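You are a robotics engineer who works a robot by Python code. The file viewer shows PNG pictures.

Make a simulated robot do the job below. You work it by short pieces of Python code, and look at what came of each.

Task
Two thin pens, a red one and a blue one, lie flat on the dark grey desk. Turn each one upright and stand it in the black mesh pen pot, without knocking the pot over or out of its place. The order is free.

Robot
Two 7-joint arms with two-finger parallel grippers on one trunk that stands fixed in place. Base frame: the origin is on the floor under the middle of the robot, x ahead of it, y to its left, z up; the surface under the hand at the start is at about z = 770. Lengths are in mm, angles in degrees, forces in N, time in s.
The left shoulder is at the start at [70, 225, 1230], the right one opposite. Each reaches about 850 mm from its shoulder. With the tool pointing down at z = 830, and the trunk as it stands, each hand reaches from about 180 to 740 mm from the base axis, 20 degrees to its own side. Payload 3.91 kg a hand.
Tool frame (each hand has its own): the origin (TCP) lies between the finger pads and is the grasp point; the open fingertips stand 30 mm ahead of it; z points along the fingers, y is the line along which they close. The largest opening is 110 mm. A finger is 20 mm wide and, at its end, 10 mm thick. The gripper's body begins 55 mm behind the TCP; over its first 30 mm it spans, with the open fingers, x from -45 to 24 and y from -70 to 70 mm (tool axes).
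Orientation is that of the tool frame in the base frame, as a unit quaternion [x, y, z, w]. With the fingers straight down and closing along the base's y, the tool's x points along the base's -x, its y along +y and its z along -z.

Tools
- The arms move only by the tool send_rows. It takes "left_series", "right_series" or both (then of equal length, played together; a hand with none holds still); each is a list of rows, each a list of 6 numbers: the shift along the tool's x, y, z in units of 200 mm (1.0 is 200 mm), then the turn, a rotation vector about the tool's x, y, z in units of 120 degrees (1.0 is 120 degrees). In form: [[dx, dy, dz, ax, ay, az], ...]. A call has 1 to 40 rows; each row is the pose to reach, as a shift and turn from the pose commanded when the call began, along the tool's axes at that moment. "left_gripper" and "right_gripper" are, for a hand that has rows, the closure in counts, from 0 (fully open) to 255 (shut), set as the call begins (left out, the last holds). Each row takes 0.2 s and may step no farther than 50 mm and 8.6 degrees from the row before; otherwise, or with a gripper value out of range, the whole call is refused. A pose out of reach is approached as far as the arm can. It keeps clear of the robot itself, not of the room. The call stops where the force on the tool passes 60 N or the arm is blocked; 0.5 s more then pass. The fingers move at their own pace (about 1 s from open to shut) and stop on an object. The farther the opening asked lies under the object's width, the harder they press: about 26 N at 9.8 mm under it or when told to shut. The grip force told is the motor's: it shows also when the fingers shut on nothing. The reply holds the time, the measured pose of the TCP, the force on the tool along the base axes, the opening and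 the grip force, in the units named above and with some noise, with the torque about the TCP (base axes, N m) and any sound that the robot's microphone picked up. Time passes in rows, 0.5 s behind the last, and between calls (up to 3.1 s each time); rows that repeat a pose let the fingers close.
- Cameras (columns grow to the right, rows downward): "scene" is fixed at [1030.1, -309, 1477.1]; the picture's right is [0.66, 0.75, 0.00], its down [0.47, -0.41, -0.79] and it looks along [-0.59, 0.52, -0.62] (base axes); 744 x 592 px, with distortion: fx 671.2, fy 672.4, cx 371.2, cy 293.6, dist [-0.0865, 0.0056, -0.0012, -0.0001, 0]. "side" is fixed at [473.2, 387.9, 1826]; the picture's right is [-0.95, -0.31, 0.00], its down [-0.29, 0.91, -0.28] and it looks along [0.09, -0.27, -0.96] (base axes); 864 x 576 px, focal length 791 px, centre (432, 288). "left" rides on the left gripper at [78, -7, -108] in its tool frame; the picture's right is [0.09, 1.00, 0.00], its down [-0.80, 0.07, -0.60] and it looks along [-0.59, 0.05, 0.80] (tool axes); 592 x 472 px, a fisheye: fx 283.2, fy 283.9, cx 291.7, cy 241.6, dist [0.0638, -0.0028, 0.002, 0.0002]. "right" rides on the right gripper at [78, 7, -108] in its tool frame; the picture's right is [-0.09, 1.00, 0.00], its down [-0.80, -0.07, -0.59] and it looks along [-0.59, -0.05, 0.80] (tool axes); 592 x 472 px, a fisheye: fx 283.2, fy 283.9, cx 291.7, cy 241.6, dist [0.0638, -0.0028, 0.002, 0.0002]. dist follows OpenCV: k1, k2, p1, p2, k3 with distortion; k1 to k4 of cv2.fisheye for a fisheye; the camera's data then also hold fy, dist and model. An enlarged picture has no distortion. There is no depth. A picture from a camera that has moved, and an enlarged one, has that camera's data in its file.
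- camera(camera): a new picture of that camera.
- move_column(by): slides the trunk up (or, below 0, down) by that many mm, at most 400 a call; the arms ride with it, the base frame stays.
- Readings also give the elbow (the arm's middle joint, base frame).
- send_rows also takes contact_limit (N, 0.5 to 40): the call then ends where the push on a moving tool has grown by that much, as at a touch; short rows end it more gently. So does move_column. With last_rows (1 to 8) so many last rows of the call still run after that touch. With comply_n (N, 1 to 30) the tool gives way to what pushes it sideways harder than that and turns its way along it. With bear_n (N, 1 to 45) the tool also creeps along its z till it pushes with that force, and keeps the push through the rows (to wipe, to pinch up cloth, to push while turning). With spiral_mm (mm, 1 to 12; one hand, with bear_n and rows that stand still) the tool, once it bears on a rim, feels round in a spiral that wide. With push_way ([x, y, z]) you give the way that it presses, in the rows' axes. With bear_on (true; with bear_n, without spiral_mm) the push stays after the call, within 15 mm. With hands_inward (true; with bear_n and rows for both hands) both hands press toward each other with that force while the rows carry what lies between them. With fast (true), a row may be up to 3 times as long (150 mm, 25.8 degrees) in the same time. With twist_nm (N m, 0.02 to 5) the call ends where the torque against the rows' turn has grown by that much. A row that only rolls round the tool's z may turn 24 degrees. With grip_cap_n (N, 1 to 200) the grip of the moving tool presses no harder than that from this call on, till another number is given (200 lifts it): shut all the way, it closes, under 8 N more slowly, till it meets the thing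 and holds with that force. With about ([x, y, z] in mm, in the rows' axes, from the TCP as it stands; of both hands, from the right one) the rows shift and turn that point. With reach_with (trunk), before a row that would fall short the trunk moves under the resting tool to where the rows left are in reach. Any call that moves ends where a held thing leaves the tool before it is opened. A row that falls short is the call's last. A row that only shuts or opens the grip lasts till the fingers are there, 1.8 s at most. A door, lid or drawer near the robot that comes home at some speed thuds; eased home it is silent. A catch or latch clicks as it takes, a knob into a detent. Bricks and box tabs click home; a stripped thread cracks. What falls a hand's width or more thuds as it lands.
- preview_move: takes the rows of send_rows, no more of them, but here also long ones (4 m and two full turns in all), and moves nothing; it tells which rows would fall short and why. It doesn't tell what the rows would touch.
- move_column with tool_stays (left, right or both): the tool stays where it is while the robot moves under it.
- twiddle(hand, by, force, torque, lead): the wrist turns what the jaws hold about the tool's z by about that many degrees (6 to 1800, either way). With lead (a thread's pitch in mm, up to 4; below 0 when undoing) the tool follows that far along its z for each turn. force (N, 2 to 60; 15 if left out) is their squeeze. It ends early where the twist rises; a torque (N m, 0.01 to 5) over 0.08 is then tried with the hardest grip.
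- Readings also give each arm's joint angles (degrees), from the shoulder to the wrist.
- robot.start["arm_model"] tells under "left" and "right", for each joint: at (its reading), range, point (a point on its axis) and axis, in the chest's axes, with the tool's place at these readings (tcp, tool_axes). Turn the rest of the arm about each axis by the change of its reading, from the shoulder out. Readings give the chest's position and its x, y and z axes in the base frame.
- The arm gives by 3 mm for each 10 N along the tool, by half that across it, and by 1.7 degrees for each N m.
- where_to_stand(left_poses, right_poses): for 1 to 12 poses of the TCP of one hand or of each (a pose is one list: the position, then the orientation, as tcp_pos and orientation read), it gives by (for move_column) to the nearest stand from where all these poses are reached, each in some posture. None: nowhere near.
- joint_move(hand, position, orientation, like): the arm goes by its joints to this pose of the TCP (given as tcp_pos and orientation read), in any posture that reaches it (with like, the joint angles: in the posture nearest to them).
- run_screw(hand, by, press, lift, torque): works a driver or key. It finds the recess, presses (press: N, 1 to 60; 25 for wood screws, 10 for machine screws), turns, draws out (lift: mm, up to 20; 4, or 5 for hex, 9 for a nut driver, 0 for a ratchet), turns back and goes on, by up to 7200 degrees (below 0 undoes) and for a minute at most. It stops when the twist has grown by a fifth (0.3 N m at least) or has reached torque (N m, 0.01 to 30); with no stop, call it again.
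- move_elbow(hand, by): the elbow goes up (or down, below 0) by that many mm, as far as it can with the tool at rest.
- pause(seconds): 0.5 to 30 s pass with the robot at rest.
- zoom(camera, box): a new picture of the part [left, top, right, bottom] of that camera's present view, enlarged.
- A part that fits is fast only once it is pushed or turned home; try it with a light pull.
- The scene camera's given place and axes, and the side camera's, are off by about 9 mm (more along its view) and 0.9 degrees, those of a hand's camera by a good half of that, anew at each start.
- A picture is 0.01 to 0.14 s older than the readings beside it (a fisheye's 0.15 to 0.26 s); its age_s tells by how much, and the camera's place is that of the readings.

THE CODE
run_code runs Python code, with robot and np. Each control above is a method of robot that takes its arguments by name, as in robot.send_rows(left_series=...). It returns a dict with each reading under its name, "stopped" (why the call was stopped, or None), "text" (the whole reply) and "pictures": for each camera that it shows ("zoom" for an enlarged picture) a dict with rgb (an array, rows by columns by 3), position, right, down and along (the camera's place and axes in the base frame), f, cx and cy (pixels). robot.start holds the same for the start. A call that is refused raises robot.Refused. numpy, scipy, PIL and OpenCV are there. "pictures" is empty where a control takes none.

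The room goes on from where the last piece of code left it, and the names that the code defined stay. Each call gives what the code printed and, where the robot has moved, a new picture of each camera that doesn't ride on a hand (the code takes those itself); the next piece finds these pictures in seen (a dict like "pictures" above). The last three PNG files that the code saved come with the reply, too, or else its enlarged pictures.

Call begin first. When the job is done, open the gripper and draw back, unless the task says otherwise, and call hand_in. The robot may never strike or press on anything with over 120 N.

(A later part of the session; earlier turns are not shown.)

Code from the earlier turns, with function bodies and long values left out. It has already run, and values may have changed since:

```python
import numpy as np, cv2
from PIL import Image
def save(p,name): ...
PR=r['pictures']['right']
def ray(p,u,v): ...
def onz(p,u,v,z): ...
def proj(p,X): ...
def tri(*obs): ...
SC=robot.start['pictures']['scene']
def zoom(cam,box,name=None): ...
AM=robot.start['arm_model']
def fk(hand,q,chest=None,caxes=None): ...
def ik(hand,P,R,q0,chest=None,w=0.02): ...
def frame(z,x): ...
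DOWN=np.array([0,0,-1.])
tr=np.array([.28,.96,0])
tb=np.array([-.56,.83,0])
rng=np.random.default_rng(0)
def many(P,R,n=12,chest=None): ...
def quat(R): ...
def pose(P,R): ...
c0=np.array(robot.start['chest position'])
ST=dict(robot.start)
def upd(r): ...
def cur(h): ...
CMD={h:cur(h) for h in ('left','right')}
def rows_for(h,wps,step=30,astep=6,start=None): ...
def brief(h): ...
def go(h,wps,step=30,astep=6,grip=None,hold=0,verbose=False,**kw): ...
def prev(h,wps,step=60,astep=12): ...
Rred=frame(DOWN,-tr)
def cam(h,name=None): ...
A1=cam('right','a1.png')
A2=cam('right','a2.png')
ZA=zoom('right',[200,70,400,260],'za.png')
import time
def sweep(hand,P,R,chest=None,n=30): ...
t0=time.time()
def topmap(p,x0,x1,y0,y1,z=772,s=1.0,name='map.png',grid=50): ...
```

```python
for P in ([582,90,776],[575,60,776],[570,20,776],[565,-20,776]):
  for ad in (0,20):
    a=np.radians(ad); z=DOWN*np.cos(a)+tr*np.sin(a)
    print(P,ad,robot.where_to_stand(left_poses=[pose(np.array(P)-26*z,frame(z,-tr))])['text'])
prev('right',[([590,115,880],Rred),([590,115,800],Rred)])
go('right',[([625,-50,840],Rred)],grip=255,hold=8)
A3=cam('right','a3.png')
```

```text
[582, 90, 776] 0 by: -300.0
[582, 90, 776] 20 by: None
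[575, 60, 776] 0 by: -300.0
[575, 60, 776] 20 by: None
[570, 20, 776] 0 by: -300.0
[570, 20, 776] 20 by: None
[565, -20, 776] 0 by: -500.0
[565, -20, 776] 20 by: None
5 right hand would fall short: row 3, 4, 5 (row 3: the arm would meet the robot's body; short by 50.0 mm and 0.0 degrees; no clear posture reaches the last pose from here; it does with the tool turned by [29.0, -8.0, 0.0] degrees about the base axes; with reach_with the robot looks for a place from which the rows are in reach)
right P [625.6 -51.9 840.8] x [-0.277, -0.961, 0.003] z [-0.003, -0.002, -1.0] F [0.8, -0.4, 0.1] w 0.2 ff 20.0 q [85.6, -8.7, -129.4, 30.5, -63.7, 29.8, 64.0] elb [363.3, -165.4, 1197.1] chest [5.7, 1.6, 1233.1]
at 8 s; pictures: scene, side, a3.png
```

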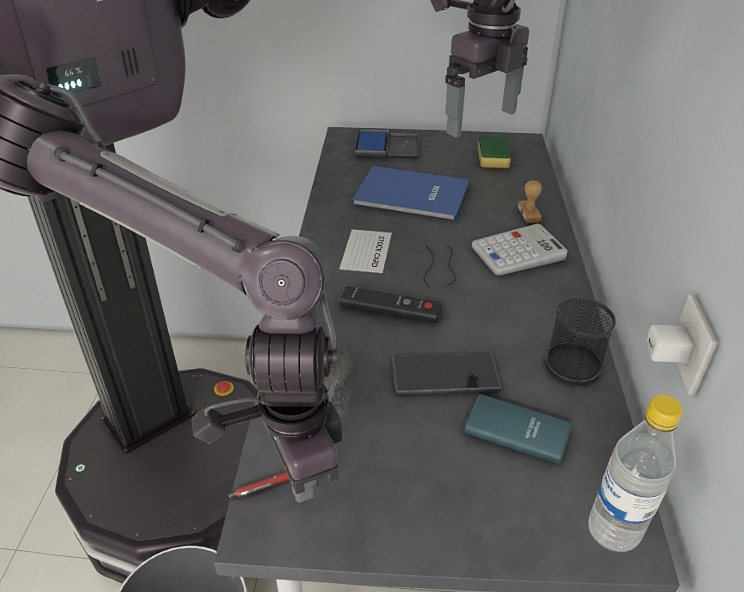

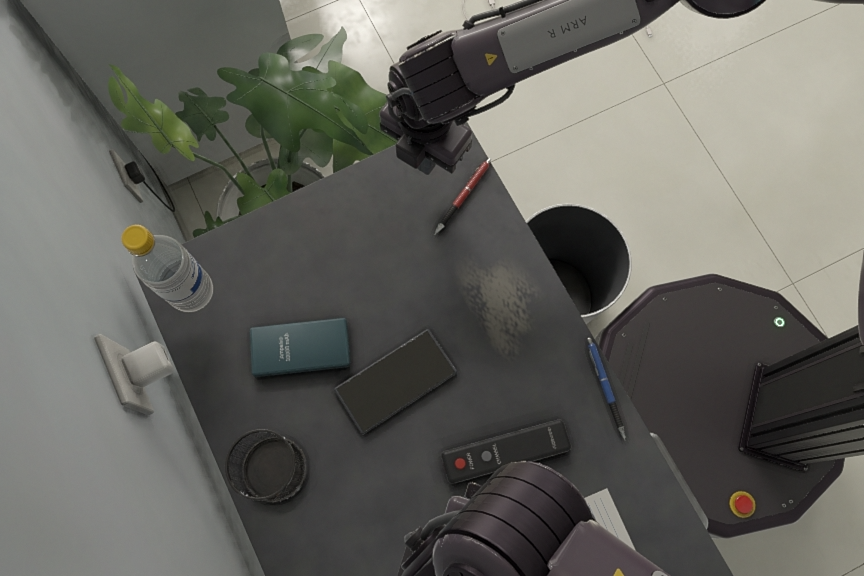

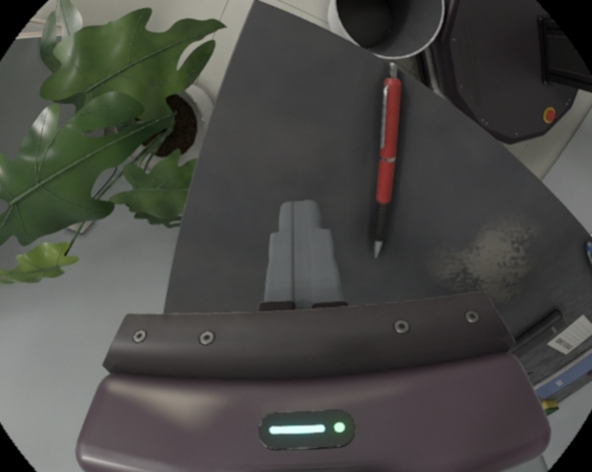

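```python
go('right',[([620,-50,850],Rred),([512,-12,850],Rred),([512,-12,825],Rred)],hold=2)
A4=cam('right','a4.png')
r=go('right',[([512,-12,790],Rred)],step=2,contact_limit=3)
```

```text
right P [510.4 -13.1 822.8] x [-0.277, -0.961, 0.006] z [-0.004, -0.005, -1.0] F [0.6, -0.1, -0.7] w 0.2 ff 20.5 q [88.5, 5.5, -116.4, 71.2, -64.2, 6.7, 83.8] elb [369.2, -240.3, 1213.0] chest [4.6, 1.9, 1227.1]
!! stopped stopped in row 15 (right hand): the force on the tool changed by as much as was asked; the commanded pose now lies on the row's line, as far along as the tool got err 9.890399385262413 0.3963723517343324
clock: 14.0
left_tcp_pos: [442.8, 425.6, 1089.9]
left_orientation: [0.0, 1.0, -0.001, -0.001]
left_force: [-0.1, -0.4, -0.3]
left_ft_torque: [-0.02, -0.02, -0.01]
left_gripper_width: 109.8
left_finger_force: 0.2
left_joint angles: [-19.4, 126.2, 16.8, 100.7, -76.2, 31.9, 116.3]
left_elbow: [147.1, 463.0, 1391.8]
right_tcp_pos: [511.7, -13.3, 799.8]
right_orientation: [-0.601, 0.799, -0.001, -0.003]
right_force: [-0.3, -1.0, -0.6]
right_ft_torque: [-0.01, 0.0, 0.0]
right_gripper_width: 0.2
right_finger_force: 20.2
right_joint angles: [85.7, 4.4, -117.4, 68.3, -62.5, 5.8, 82.6]
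right_elbow: [370.8, -230.7, 1195.9]
right joints allow a turn about the tool's z of: [110.0, -270.0]
trunk travel left (down, up): [-723.0, 217.0]
chest position: [4.7, 1.9, 1227.1]
chest axes: [[1.0, 0.0, -0.0043], [0.0, 1.0, -0.0018], [0.0043, 0.0018, 1.0]]
stopped in row 15 (right hand): the force on the tool changed by as much as was asked; the commanded pose now lies on the row's line, as far along as the tool got
right P [511.7 -13.3 799.8] x [-0.277, -0.961, 0.006] z [-0.004, -0.005, -1.0] F [-0.3, -1.0, -0.6] w 0.2 ff 20.2 q [85.7, 4.4, -117.4, 68.3, -62.5, 5.8, 82.6] elb [370.8, -230.7, 1195.9] chest [4.7, 1.9, 1227.1]
at 14 s; pictures: scene, side, a4.png
```

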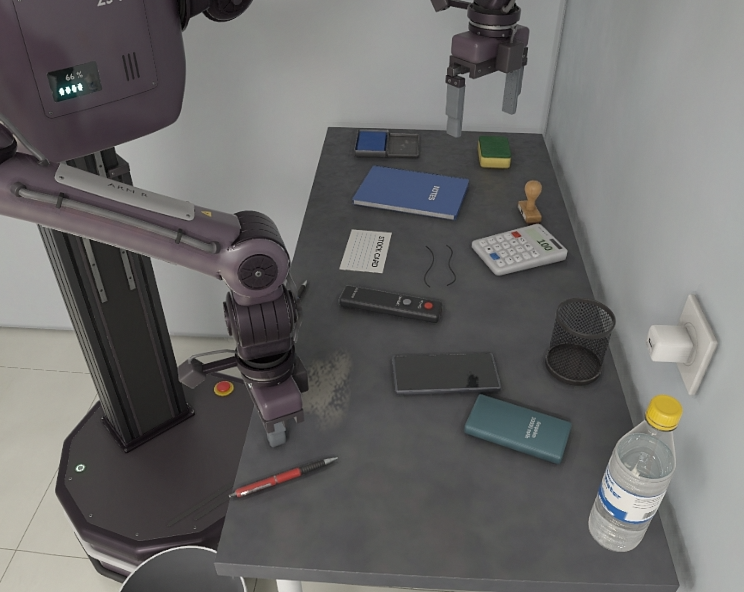

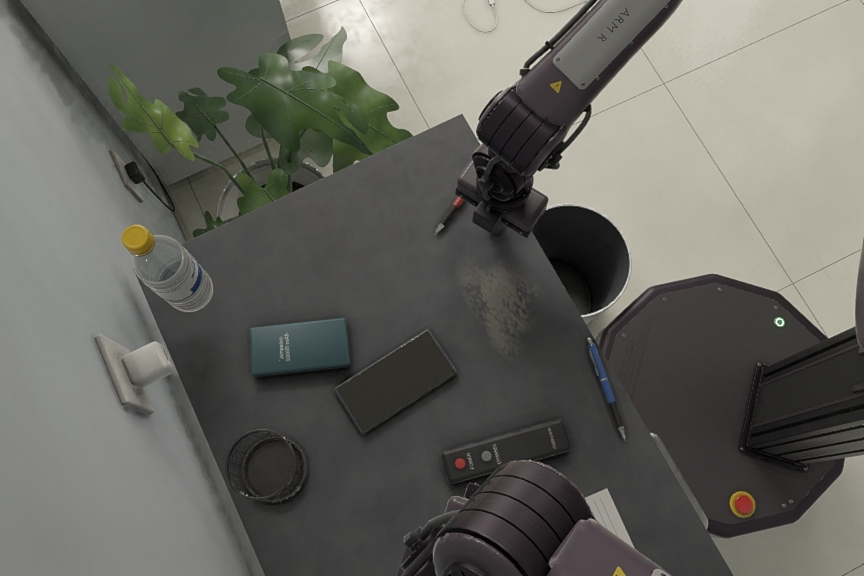

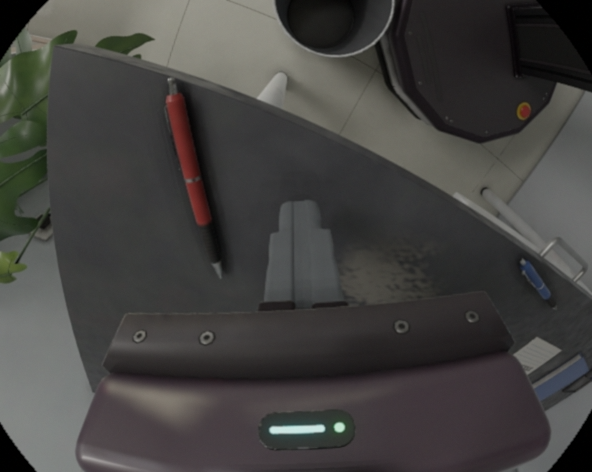

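```python
A5=cam('right')
P,R=cur('right')
print('finger tip edge proj',proj(A5,P+R@[10,0,30]),proj(A5,P+R@[10,0,0]),proj(A5,P+R@[10,0,-30]))
o,d=ray(A5,298.5,201); print('tip ray in tool', R.T@(o-P), R.T@d, [R.T@(o+d*s-P) for s in (150,154,158)])
go('right',[([512,-12,850],Rred)],hold=1)
print('tip',tri((A2,305,249),(A3,376.5,258),(A4,221,278),(A1,299,218)))
print('end',tri((A2,293,85),(A3,393,63),(A4,170,78),(A1,289,91)))
print('ring',tri((A2,300,166),(A3,388,160),(A4,193,180)))
for p,a in ((A2,[(305,249),(293,85),(300,166)]),(A3,[(376.5,258),(393,63),(388,160)]),(A4,[(221,278),(170,78),(193,180)])):
    print([onz(p,u,v,775.5) for u,v in a])
for P,ang in (([410,170,801],59),([395,150,801],59),([400,150,801],75),([380,130,801],100),([560,40,801],74),([560,60,801],74)):
    t=np.array([np.cos(np.radians(ang)),np.sin(np.radians(ang)),0]); Rt=frame(DOWN,-t)
    print(P,ang); prev('right',[(np.array(P)+[0,0,60],Rt),(P,Rt)])
```

```text
finger tip edge proj [292.4 188.7] [292.6 218. ] [292.8 261.4]
tip ray in tool [  77.7    5.6 -109. ] [-0.5 -0.   0.9] [array([ 6.1,  2.9, 22.8]), array([ 4.2,  2.8, 26.3]), array([ 2.3,  2.7, 29.8])]
right P [512.  -12.7 852.3] x [-0.277, -0.961, -0.006] z [0.004, 0.005, -1.0] F [-0.3, -0.3, 0.8] w 0.2 ff 20.3 q [90.8, 7.4, -113.5, 74.5, -67.1, 6.6, 84.5] elb [368.2, -244.3, 1225.9] chest [4.8, 1.8, 1227.1]
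tip (array([585.2,  29.9, 782.4]), [1.6, 0.8, 0.9, 0.9])
end (array([ 544.4, -103.5,  781.5]), [0.9, 0.8, 1.0, 0.5])
ring (array([561.3, -46.2, 782.4]), [0.9, 0.8, 0.4])
[array([588. ,  36.5, 775.5]), array([ 545.1, -103.7,  775.5]), array([562.9, -43.2, 775.5])]
[array([583.9,  36.2, 775.5]), array([ 541.7, -102.9,  775.5]), array([559.3, -43.8, 775.5])]
[array([588.6,  34.6, 775.5]), array([ 546.5, -103.2,  775.5]), array([564.6, -44.1, 775.5])]
[410, 170, 801] 59
5 right hand would fall short: row 5 (row 5: the arm would meet the robot's body; short by 38.0 mm and 0.0 degrees; the last pose is in reach with the trunk moved by -50.0 mm; with reach_with the robot looks for a place from which the rows are in reach)
[395, 150, 801] 59
5 every row is in reach
[400, 150, 801] 75
5 every row is in reach
[380, 130, 801] 100
5 every row is in reach
[560, 40, 801] 74
3 every row is in reach
[560, 60, 801] 74
3 every row is in reach
at 15 s; pictures: scene, side
```

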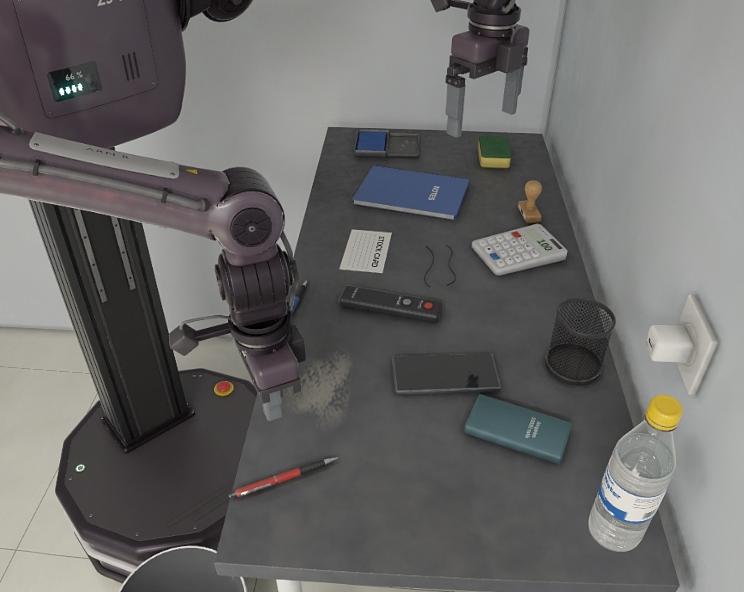

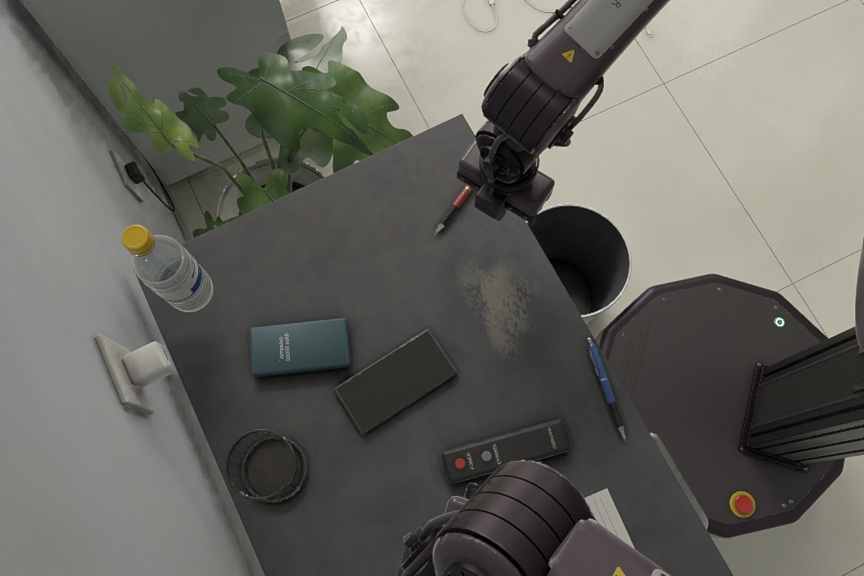

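```python
RED=dict(tip=np.array([586.8,25,775.5]),end=np.array([546,-108.4,775.5]))
w=[([512,-12,980],Rred),([430,-330,1000],Rred)]
r=prev('right',w)
if 'every row' in r['text']: go('right',w,grip=0)
for P in ([582,90,776],[570,20,776],[565,-50,776],[410,170,776]):
  for ad in (0,20):
    a=np.radians(ad); z=DOWN*np.cos(a)+tr*np.sin(a)
    print(P,ad,robot.where_to_stand(left_poses=[pose(np.array(P)-26*z,frame(z,-tr))])['text'])
RL0=CMD['left'][1]
Rblue=frame(DOWN,-tb)
prev('left',[([400,250,1050],RL0),([340,150,950],Rblue),([315,138,800],Rblue)])
```

```text
9 every row is in reach
!! stopped None err 5.7008771254956985 0.6262121170231211
clock: 18.8
left_tcp_pos: [442.8, 424.9, 1090.0]
left_orientation: [0.0, 1.0, -0.001, -0.001]
left_force: [-0.3, 0.5, 0.4]
left_ft_torque: [-0.01, -0.01, 0.01]
left_gripper_width: 109.8
left_finger_force: 0.1
left_joint angles: [-19.8, 126.2, 16.7, 100.5, -75.9, 31.8, 116.3]
left_elbow: [147.7, 466.1, 1391.7]
right_tcp_pos: [426.5, -332.7, 996.4]
right_orientation: [-0.598, 0.801, 0.0, 0.005]
right_force: [0.3, -0.3, 0.2]
right_ft_torque: [-0.02, -0.02, 0.03]
right_gripper_width: 110.1
right_finger_force: 0.1
right_joint angles: [124.7, 67.2, -125.1, 112.9, -81.9, 10.5, 59.0]
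right_elbow: [182.0, -494.8, 1293.5]
right joints allow a turn about the tool's z of: [110.0, -230.0]
trunk travel left (down, up): [-723.0, 217.0]
chest position: [5.5, 1.3, 1228.8]
chest axes: [[1.0, 0.0, -0.0036], [0.0, 1.0, -0.0004], [0.0036, 0.0004, 1.0]]
right P [ 426.5 -332.7  996.4] x [-0.284, -0.959, -0.008] z [0.008, 0.006, -1.0] F [0.3, -0.3, 0.2] w 110.1 ff 0.1 q [124.7, 67.2, -125.1, 112.9, -81.9, 10.5, 59.0] elb [182.0, -494.8, 1293.5] chest [5.5, 1.3, 1228.8]
[582, 90, 776] 0 by: -200.0
[582, 90, 776] 20 by: -100.0
[570, 20, 776] 0 by: -200.0
[570, 20, 776] 20 by: -100.0
[565, -50, 776] 0 by: -200.0
[565, -50, 776] 20 by: None
[410, 170, 776] 0 by: 0.0
[410, 170, 776] 20 by: 0.0
18 left hand would fall short: row 6, 7, 8, 9, 10, 11, 12, 13, 14, 15, 16, 17, 18 (row 6: joint 5, 7 at its end (1 is at the shoulder); short by 5.0 mm and 4.0 degrees; another posture of the arm reaches the last pose; with reach_with the robot looks for a place from which the rows are in reach)
at 19 s; pictures: scene, side
```

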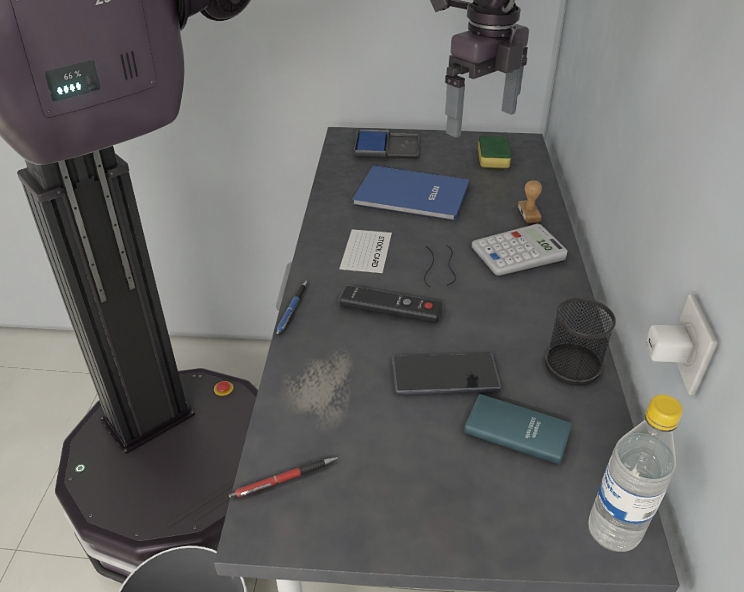

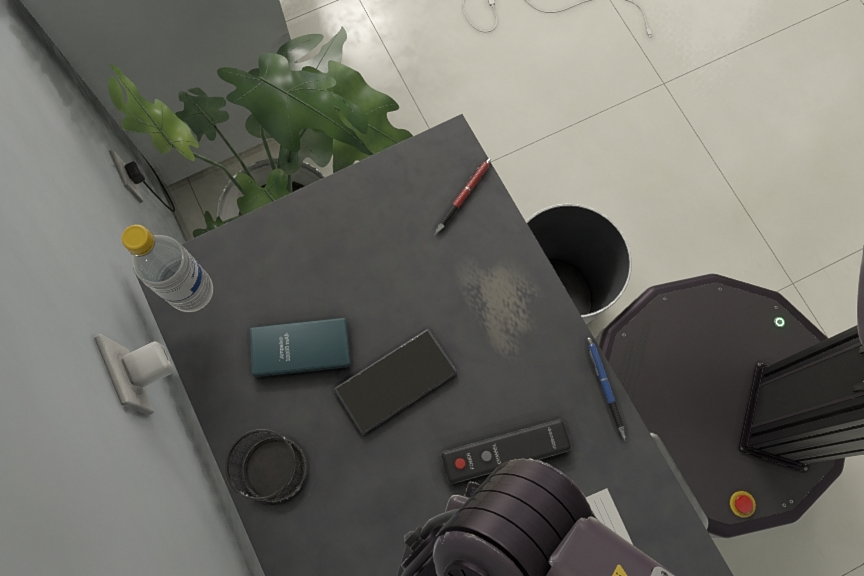

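```python
qa,e=ik('left',np.array([380,300,1090.]),RL0,np.array(ST['left_joint angles'])); print(qa,e)
for P in ([380,200,1000.],[400,220,1020],[360,180,960]):
    qb,e=ik('left',np.array(P),Rblue,np.array([110,35,-130,120,-65,0,-60.])); print(P,qb,e)
qb,e=ik('left',np.array([380,200,980.]),Rblue,np.array([110,35,-130,120,-65,0,-60.]))
for q_from in (np.array(ST['left_joint angles']),qa):
  for s in np.linspace(0,1,9):
    p,R,pts=fk('left',q_from+(qb-q_from)*s); print(round(s,2),'tcp',p,'elbow',pts[3],'wrist',pts[5],'z',np.round(R[:,2],2).tolist())
prev('left',[([380,300,1090],RL0)])
```

```text
[-17.  125.8  27.9 124.9 -74.1  31.4 143.5] 0.006734038772063682
[380, 200, 1000.0] [ 125.9   49.3 -124.2  127.3  -71.9   14.5  -72.6] 0.004462381915652685
[400, 220, 1020] [ 128.5   51.1 -124.5  123.1  -74.7   17.6  -78.8] 0.005459545171900876
[360, 180, 960] [ 120.3   45.8 -125.7  129.8  -67.     7.8  -66.9] 0.00314713794372665
0.0 tcp [ 438.3  425.3 1093.3] elbow [ 148.9  464.1 1395.2] wrist [ 438.1  425.4 1283.3] z [0.0, -0.0, -1.0]
0.12 tcp [ 398.9  463.5 1070.9] elbow [  93.6  494.  1363.5] wrist [ 389.2  481.7 1259.8] z [0.05, -0.1, -0.99]
0.25 tcp [ 378.4  450.3 1029.1] elbow [  65.1  514.4 1313.3] wrist [ 362.4  494.9 1213.1] z [0.08, -0.23, -0.97]
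0.38 tcp [379.8 395.3 991.3] elbow [  68.3  524.5 1260.7] wrist [ 363.5  466.7 1166.6] z [0.09, -0.38, -0.92]
0.5 tcp [390.1 317.3 971.9] elbow [  99.6  524.4 1221.4] wrist [ 381.5  407.5 1138.9] z [0.05, -0.47, -0.88]
0.62 tcp [394.1 239.9 969.4] elbow [ 148.4  514.6 1207.8] wrist [ 398.2  333.9 1134.5] z [-0.02, -0.49, -0.87]
0.75 tcp [387.4 185.5 972.5] elbow [ 199.6  496.3 1225.2] wrist [ 401.9  264.8 1144.5] z [-0.08, -0.42, -0.91]
0.88 tcp [378.9 170.2 973.9] elbow [ 237.9  471.  1271.2] wrist [ 392.8  216.7 1157.6] z [-0.07, -0.24, -0.97]
1.0 tcp [380. 200. 980.] elbow [ 250.9  440.2 1336.7] wrist [ 380.   200.1 1170. ] z [0.0, 0.0, -1.0]
0.0 tcp [ 380.  300. 1090.] elbow [ 139.7  463.2 1400.6] wrist [ 380.5  300.4 1280. ] z [-0.0, -0.0, -1.0]
0.12 tcp [ 370.3  342.6 1081.2] elbow [  87.7  493.3 1365.9] wrist [ 358.6  363.9 1269.6] z [0.06, -0.11, -0.99]
0.25 tcp [ 364.1  344.5 1056.3] elbow [  62.4  514.  1314.6] wrist [ 344.3  393.2 1238.9] z [0.1, -0.26, -0.96]
0.38 tcp [ 367.2  310.6 1029.8] elbow [  68.   524.4 1262. ] wrist [ 346.5  386.  1203. ] z [0.11, -0.4, -0.91]
0.5 tcp [ 373.3  254.8 1011.9] elbow [ 100.6  524.3 1223.5] wrist [ 360.4  348.7 1176.6] z [0.07, -0.49, -0.87]
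0.62 tcp [ 373.9  197.5 1001.8] elbow [ 149.5  514.5 1210.5] wrist [ 374.6  295.  1164.9] z [-0.0, -0.51, -0.86]
0.75 tcp [368.7 159.7 992.5] elbow [ 200.1  496.1 1227.8] wrist [ 380.8  242.  1163.3] z [-0.06, -0.43, -0.9]
0.88 tcp [367.4 158.1 981.7] elbow [ 237.8  470.8 1272.7] wrist [ 380.2  206.5 1164.9] z [-0.07, -0.25, -0.96]
1.0 tcp [380. 200. 980.] elbow [ 250.9  440.2 1336.7] wrist [ 380.   200.1 1170. ] z [0.0, 0.0, -1.0]
3 every row is in reach
at 19 s; pictures: scene, side
```

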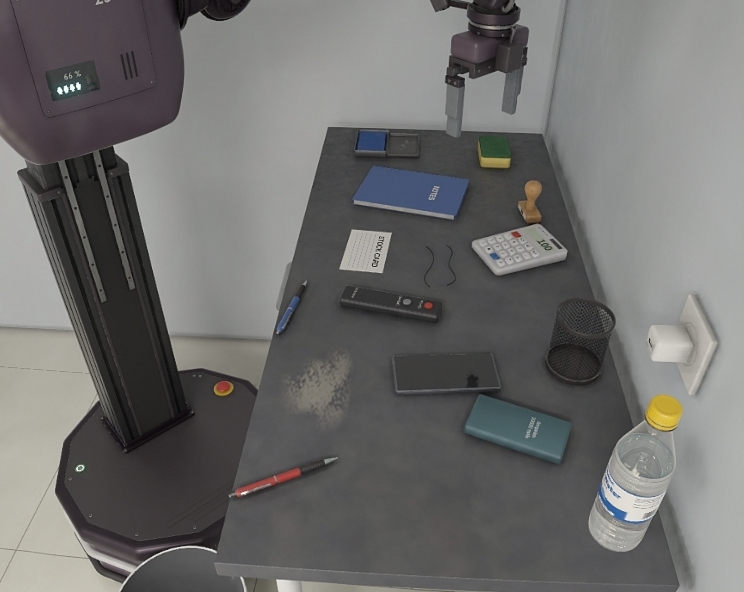

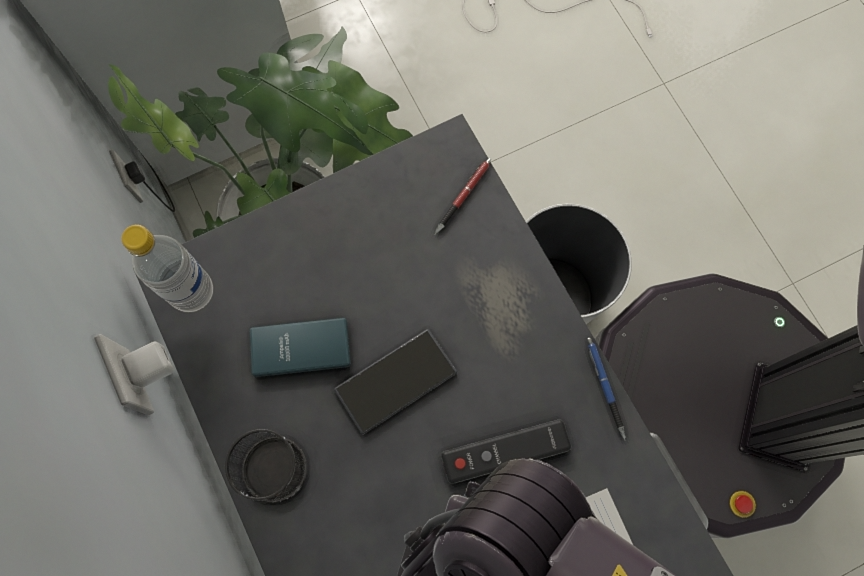

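```python
go('left',[([380,300,1090],RL0)],hold=1)
Pt=np.array([380,200,1000.])
r=upd(robot.joint_move(hand='left',position=Pt.tolist(),orientation=quat(Rblue),like=[125.9,49.3,-124.2,127.3,-71.9,14.5,-72.6])); print(r['text'])
CMD['left']=cur('left'); brief('left')
B0=cam('left','b0.png')
```

```text
left P [ 379.3  298.4 1088.3] x [-1.0, 0.0, 0.002] z [-0.002, -0.002, -1.0] F [0.6, 0.5, -0.5] w 109.8 ff 0.1 q [-12.7, 129.0, 23.2, 126.4, -69.8, 33.4, 145.0] elb [130.8, 454.2, 1412.4] chest [4.8, -0.6, 1227.2]
clock: 26.5
left_tcp_pos: [380.0, 200.7, 1000.8]
left_orientation: [0.882, -0.47, -0.001, 0.001]
left_force: [-0.2, 0.0, -0.5]
left_ft_torque: [0.0, 0.0, 0.02]
left_gripper_width: 109.8
left_finger_force: 0.2
left_joint angles: [126.1, 50.3, -123.2, 128.2, -72.9, 14.8, -72.5]
left_elbow: [244.3, 443.1, 1341.3]
right_tcp_pos: [427.8, -333.9, 995.4]
right_orientation: [-0.598, 0.801, 0.0, 0.005]
right_force: [1.0, 0.4, -0.2]
right_ft_torque: [0.03, 0.0, 0.03]
right_gripper_width: 110.1
right_finger_force: 0.0
right_joint angles: [125.8, 66.8, -126.4, 113.1, -81.4, 10.9, 59.3]
right_elbow: [185.5, -494.8, 1293.4]
trunk travel left (down, up): [-723.0, 217.0]
chest position: [5.2, -0.7, 1228.5]
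chest axes: [[1.0, 0.0, -0.0035], [0.0, 1.0, 0.0005], [0.0035, -0.0005, 1.0]]
left P [ 380.   200.7 1000.8] x [0.558, -0.83, -0.001] z [-0.003, -0.001, -1.0] F [-0.2, 0.0, -0.5] w 109.8 ff 0.2 q [126.1, 50.3, -123.2, 128.2, -72.9, 14.8, -72.5] elb [244.3, 443.1, 1341.3] chest [5.2, -0.7, 1228.5]
at 26 s; pictures: scene, side, b0.png
```

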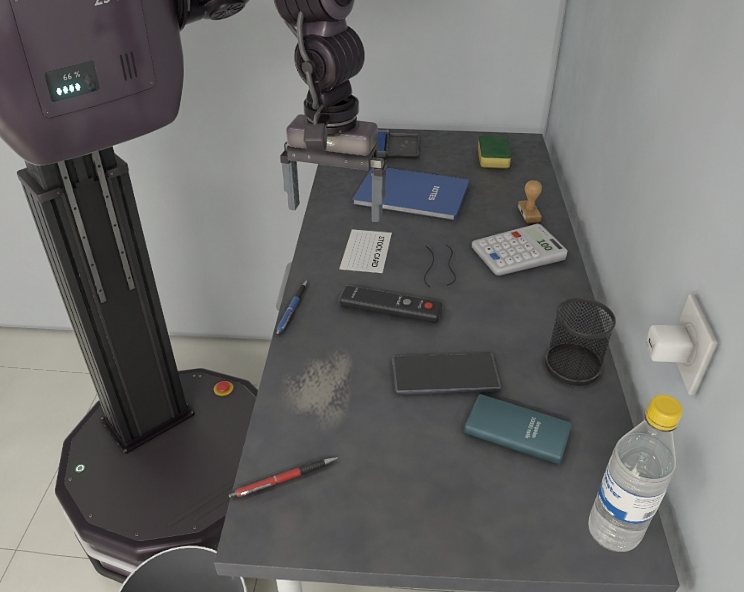

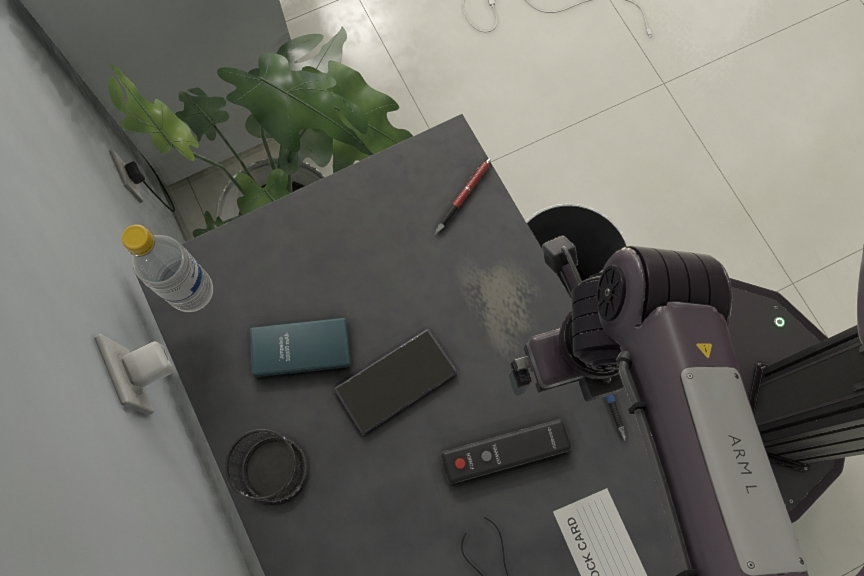

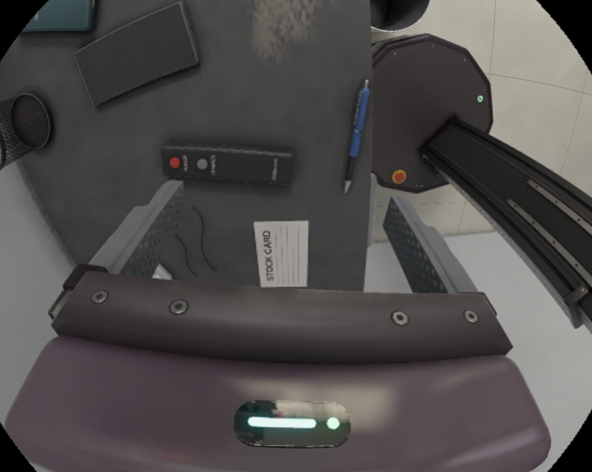

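```python
def Rgrasp(t,ad):
    a=np.radians(ad); return frame(DOWN*np.cos(a)+np.array(t)*np.sin(a),-np.array(t))
def Rpot(psi,ad):
    a=np.radians(ad); h=np.array([np.cos(np.radians(psi)),np.sin(np.radians(psi)),0]); return frame(h*np.cos(a)+DOWN*np.sin(a),[0,0,1])
G=np.array([320,133,776.]); POT=np.array([686,391.])
for ad in (0,15,25):
  for psi in (0,15):
    Rg=Rgrasp(tb,ad); Rp=Rpot(psi,ad)
    w=[(G+[0,0,100]-26*Rg[:,2],Rg),(G-26*Rg[:,2],Rg),(G+[30,30,150]-26*Rg[:,2],Rg),([560,330,1020],Rp),(np.r_[POT,1010]-26*Rp[:,2],Rp),(np.r_[POT,885]-26*Rp[:,2],Rp)]
    print(ad,psi,end=' '); prev('left',w,step=70,astep=14)
go('left',[([370,180,860],Rblue)],grip=255,hold=4)
B1=cam('left','b1.png')
go('left',[([290,110,860],Rblue)],hold=2)
B2=cam('left','b2.png')
go('left',[([320,135,850],Rblue)],hold=2)
B3=cam('left','b3.png')
```

```text
0 0 19 every row is in reach
0 15 19 every row is in reach
15 0 19 every row is in reach
15 15 19 every row is in reach
25 0 19 every row is in reach
25 15 19 every row is in reach
left P [369.2 177.4 860.5] x [0.564, -0.826, -0.003] z [0.003, 0.005, -1.0] F [-1.0, -1.2, 1.0] w 0.1 ff 19.3 q [100.4, 44.1, -124.4, 121.0, -62.8, -7.4, -72.7] elb [295.3, 420.2, 1258.6] chest [5.7, -1.4, 1228.4]
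left P [291.9 108.  861.7] x [0.564, -0.826, -0.003] z [0.003, 0.005, -1.0] F [-0.4, -0.5, -0.9] w 0.1 ff 19.4 q [95.1, 31.0, -119.7, 130.3, -66.2, -14.0, -50.4] elb [335.2, 364.4, 1242.0] chest [5.6, -1.4, 1228.4]
left P [320.3 133.7 850.5] x [0.564, -0.826, -0.003] z [0.003, 0.005, -1.0] F [-0.3, -0.9, 0.2] w 0.1 ff 19.4 q [95.8, 36.2, -122.8, 126.1, -63.1, -13.2, -60.1] elb [322.5, 387.7, 1244.5] chest [4.4, -0.2, 1230.1]
at 31 s; pictures: scene, side, b1.png, b2.png, b3.png
```

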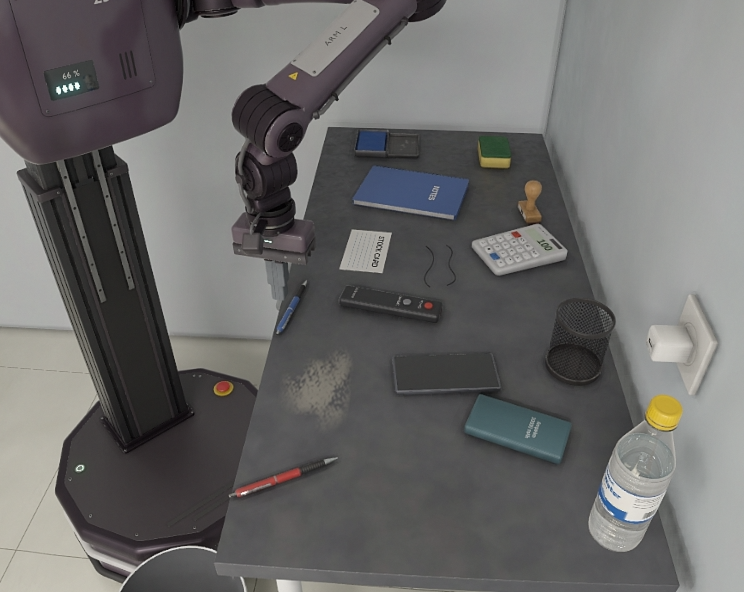

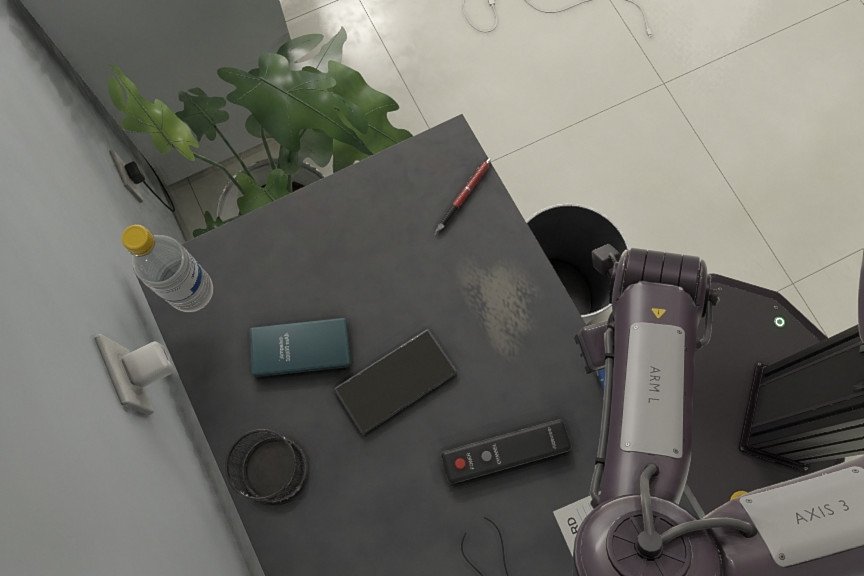

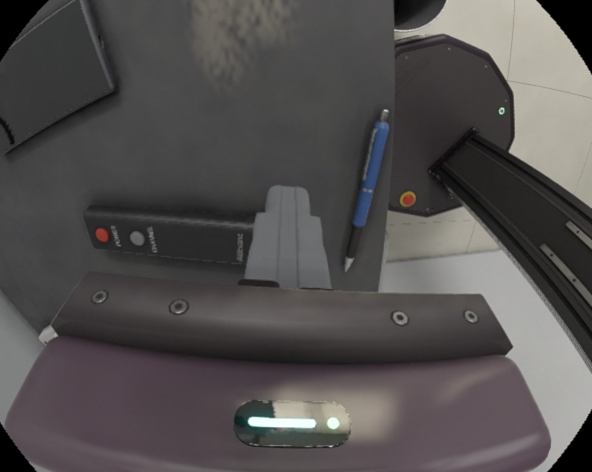

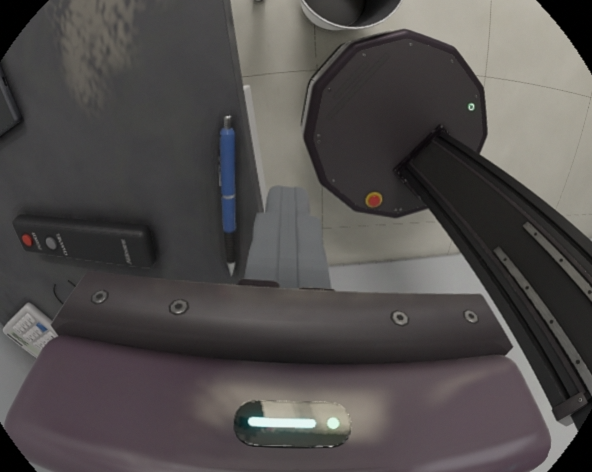

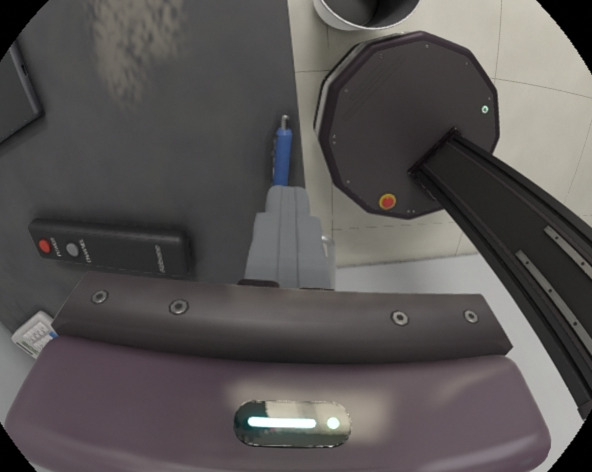

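```python
P,R=cur('left')
print('finger tip edge proj',proj(B3,P+R@[10,0,30]))
o,d=ray(B3,288,186); print('tip ray in tool', R.T@(o-P), [R.T@(o+d*s-P) for s in (150,154,158)])
print('end',tri((B0,367,80),(B1,387,109),(B2,227.5,115),(B3,285,115)))
print('tip',tri((B0,346,193),(B1,346.5,272),(B2,231.5,277)))
print('ring',tri((B0,357.5,131),(B1,368,190),(B2,228.5,197)))
go('left',[([320,135,850],Rblue)],grip=150,hold=6)
B4=cam('left','b4.png')
ZB=zoom('left',[190,100,390,300],'zb.png')
```

```text
finger tip edge proj [294.  192.1]
tip ray in tool [  78.2   -7.2 -108.1] [array([14.4, -3.6, 27.6]), array([12.7, -3.5, 31.3]), array([11. , -3.4, 34.9])]
end (array([351.3, 103.4, 779.1]), [1.7, 1.9, 0.1, 0.3])
tip (array([270.6, 222.2, 780.3]), [1.2, 1.6, 1.2])
ring (array([316.8, 154.2, 778.6]), [1.4, 1.7, 1.1])
left P [320.5 134.  850.6] x [0.564, -0.826, -0.004] z [0.0, 0.004, -1.0] F [0.0, 0.7, -0.1] w 44.8 ff 0.1 q [95.8, 36.1, -122.7, 126.0, -63.3, -13.0, -60.2] elb [322.4, 388.0, 1244.2] chest [4.4, -0.2, 1230.1]
at 33 s; pictures: scene, side, b4.png, zb.png
```

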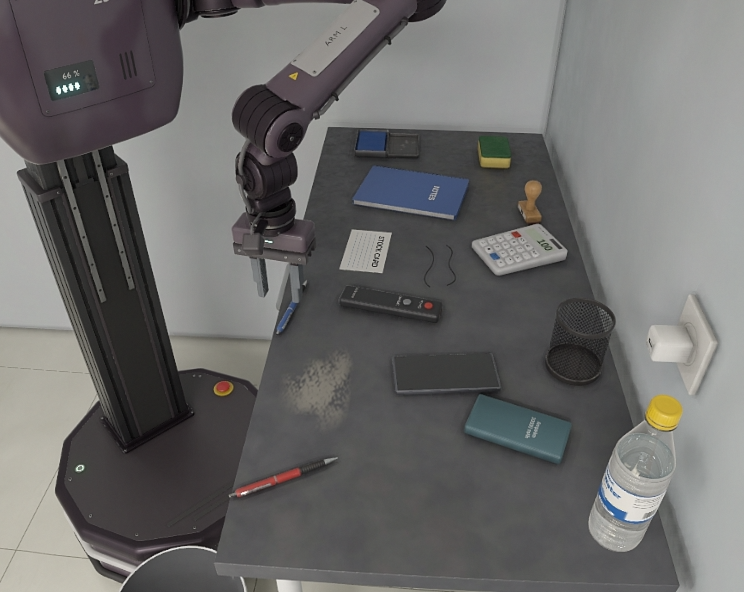

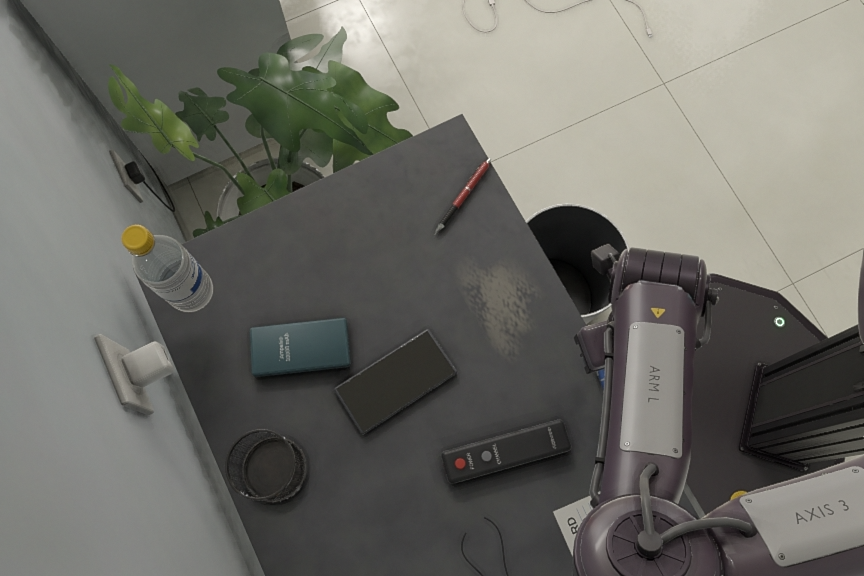

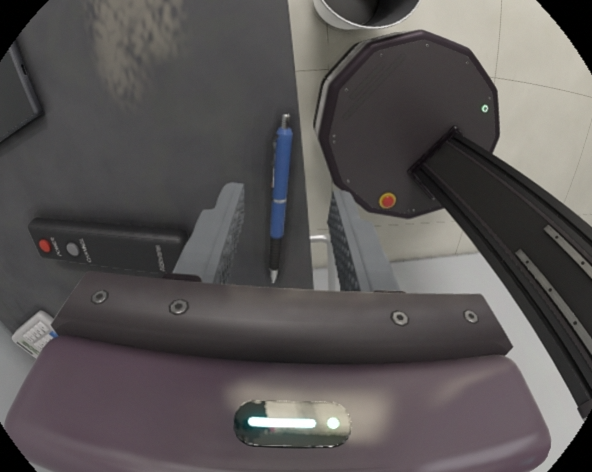

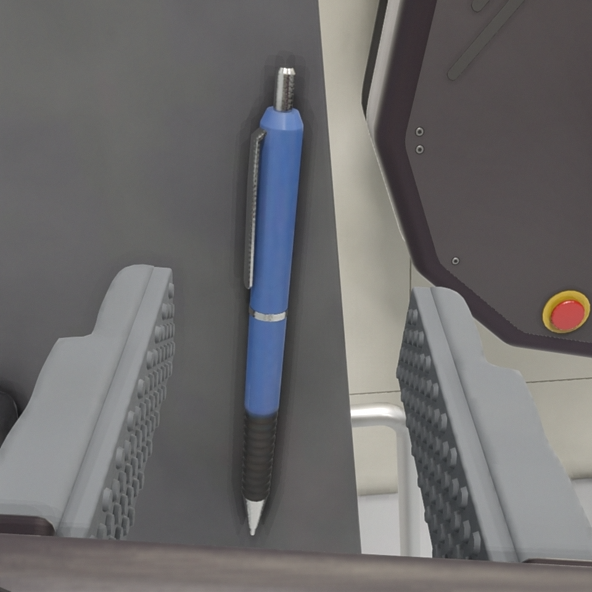

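```python
CORR={'left':np.array([-5,3.6,3.3]),'right':np.array([4.3,-2.9,6.5])}
def fix(p,h,R):
    q=dict(p); q['position']=np.array(p['position'])+R@CORR[h]; return q
P,R=cur('left')
zb=fix(ZB,'left',R)
e=onz(zb,287,69,776); t_=onz(zb,252,535,776); rg_=onz(zb,268.5,317,776); sh=onz(zb,281,125,776)
print(e,t_,rg_,sh,np.linalg.norm(e-t_))
print('in tool',[R.T@(x-P) for x in (e,sh,rg_,t_)])
print('barrel width',np.linalg.norm(onz(zb,259,200,776)-onz(zb,298,203,776)),'clip',R.T@(onz(zb,246,200,776)-P),R.T@(onz(zb,256,128,776)-P),R.T@(onz(zb,247,290,776)-P))
tb=(t_-e); tb/=np.linalg.norm(tb); print(np.round(tb,3).tolist())
Rblue=frame(DOWN,-tb)
Gb=e+tb*34 - Rblue[:,1]*1.0
print(Gb)
go('left',[([Gb[0],Gb[1],822],Rblue)],grip=178,step=10,hold=3)
B5=cam('left','b5.png')
ZB2=zoom('left',[210,110,370,290],'zb.png')
```

```text
[344.8 105.  776. ] [264.3 223.5 776. ] [310.3 155.8 776. ] [338.5 115.1 776. ] 143.27010406739862
in tool [array([37.9, -3.5, 74.5]), array([26. , -4. , 74.5]), array([-23.5,  -3.6,  74.7]), array([-105.4,   -3.8,   75. ])]
barrel width 9.444752676056668 clip [  7.9 -11.1  74.6] [24.8 -9.6 74.5] [-16.1  -9.7  74.7]
[-0.562, 0.827, 0.0]
[326.5 133.7 776. ]
left P [329.2 132.1 821.8] x [0.564, -0.826, -0.001] z [0.001, 0.002, -1.0] F [0.3, -0.8, 0.3] w 33.2 ff 0.0 q [92.1, 34.9, -124.3, 121.5, -60.1, -15.5, -63.7] elb [326.2, 384.2, 1230.1] chest [4.4, -0.2, 1230.1]
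at 34 s; pictures: scene, side, b5.png, zb.png
```

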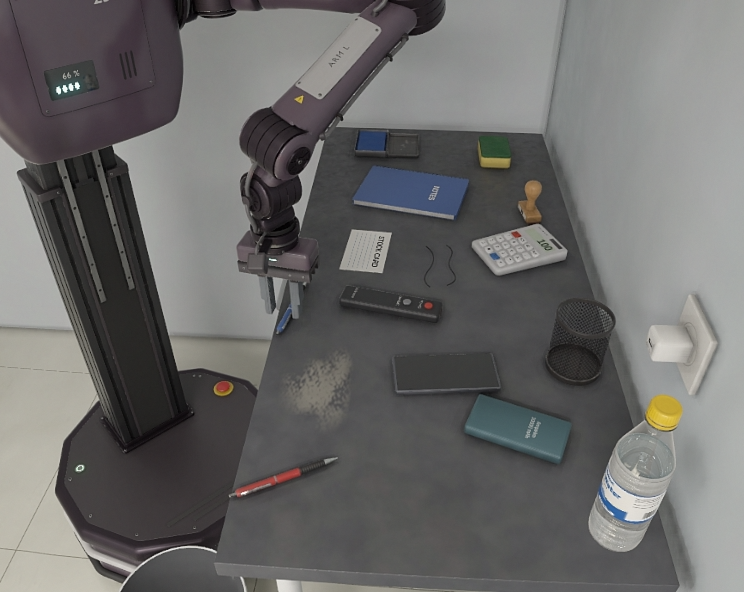

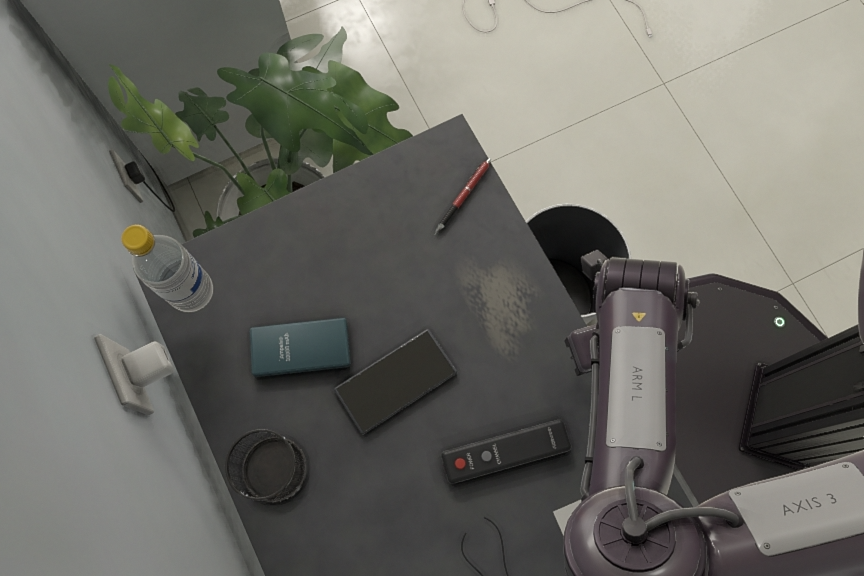

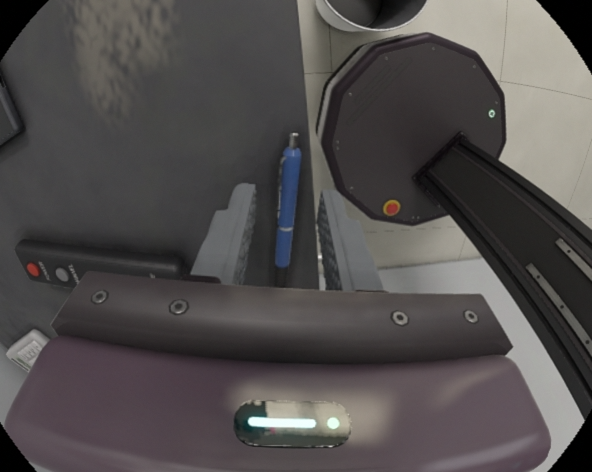

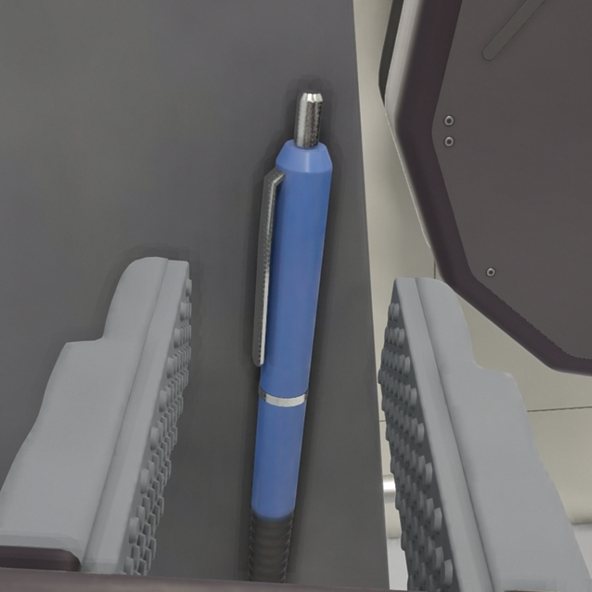

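```python
P,R=cur('left'); zb=fix(ZB2,'left',R)
pts=[onz(zb,312,94,775),onz(zb,303,168,775),onz(zb,283,398,775),onz(zb,272,515,775)]
print([R.T@(x-P) for x in pts]); print(pts)
Gb=pts[0]+tb*34-Rblue[:,1]*1.0; print(Gb)
CMD['left']=(P,CMD['left'][1])
go('left',[([Gb[0],Gb[1],808],Rblue)],step=5,hold=2)
r=go('left',[([Gb[0],Gb[1],795],Rblue)],step=1,contact_limit=2.5)
ZB3=zoom('left',[210,110,370,290],'zb.png')
```

```text
[array([31.5,  0.7, 46.8]), array([18.9,  0.3, 46.8]), array([-29.9,   0.5,  46.8]), array([-62.6,   0.4,  46.9])]
[array([346.4, 105.8, 775. ]), array([339.6, 116.4, 775. ]), array([312. , 156.6, 775. ]), array([293.6, 183.6, 775. ])]
[328.1 134.5 775. ]
left P [326.4 135.3 806.3] x [0.564, -0.826, -0.001] z [0.001, 0.002, -1.0] F [-1.4, 1.1, -1.0] w 33.2 ff 0.1 q [90.3, 34.7, -125.4, 120.0, -58.5, -17.0, -65.1] elb [326.7, 382.8, 1222.0] chest [4.5, -0.2, 1230.1]
!! stopped stopped in row 9 (left hand): the force on the tool changed by as much as was asked; the commanded pose now lies on the row's line, as far along as the tool got err 6.118662841166009 0.1595175321304094
clock: 38.4
left_tcp_pos: [325.8, 136.2, 800.4]
left_orientation: [0.884, -0.467, 0.0, -0.001]
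left_force: [-0.9, 0.0, 1.5]
left_ft_torque: [-0.01, 0.07, -0.07]
left_gripper_width: 33.2
left_finger_force: 0.0
left_joint angles: [89.2, 34.5, -125.8, 118.9, -57.6, -17.6, -66.1]
left_elbow: [324.1, 385.2, 1216.0]
right_tcp_pos: [427.7, -334.3, 995.3]
right_orientation: [-0.597, 0.802, 0.0, 0.005]
right_force: [0.7, -0.4, -0.3]
right_ft_torque: [0.01, 0.02, 0.02]
right_gripper_width: 110.1
right_finger_force: 0.0
right_joint angles: [125.4, 66.9, -126.3, 113.1, -81.3, 10.7, 59.3]
right_elbow: [186.7, -494.3, 1296.3]
left joints allow a turn about the tool's z of: [110.0, -250.0]
trunk travel left (down, up): [-725.0, 215.0]
chest position: [4.3, -0.2, 1230.1]
chest axes: [[1.0, 0.0, -0.0035], [0.0, 1.0, 0.0009], [0.0035, -0.0009, 1.0]]
stopped in row 9 (left hand): the force on the tool changed by as much as was asked; the commanded pose now lies on the row's line, as far along as the tool got
left P [325.8 136.2 800.4] x [0.564, -0.826, -0.001] z [0.001, 0.002, -1.0] F [-0.9, 0.0, 1.5] w 33.2 ff 0.0 q [89.2, 34.5, -125.8, 118.9, -57.6, -17.6, -66.1] elb [324.1, 385.2, 1216.0] chest [4.3, -0.2, 1230.1]
at 38 s; pictures: scene, side, zb.png
```

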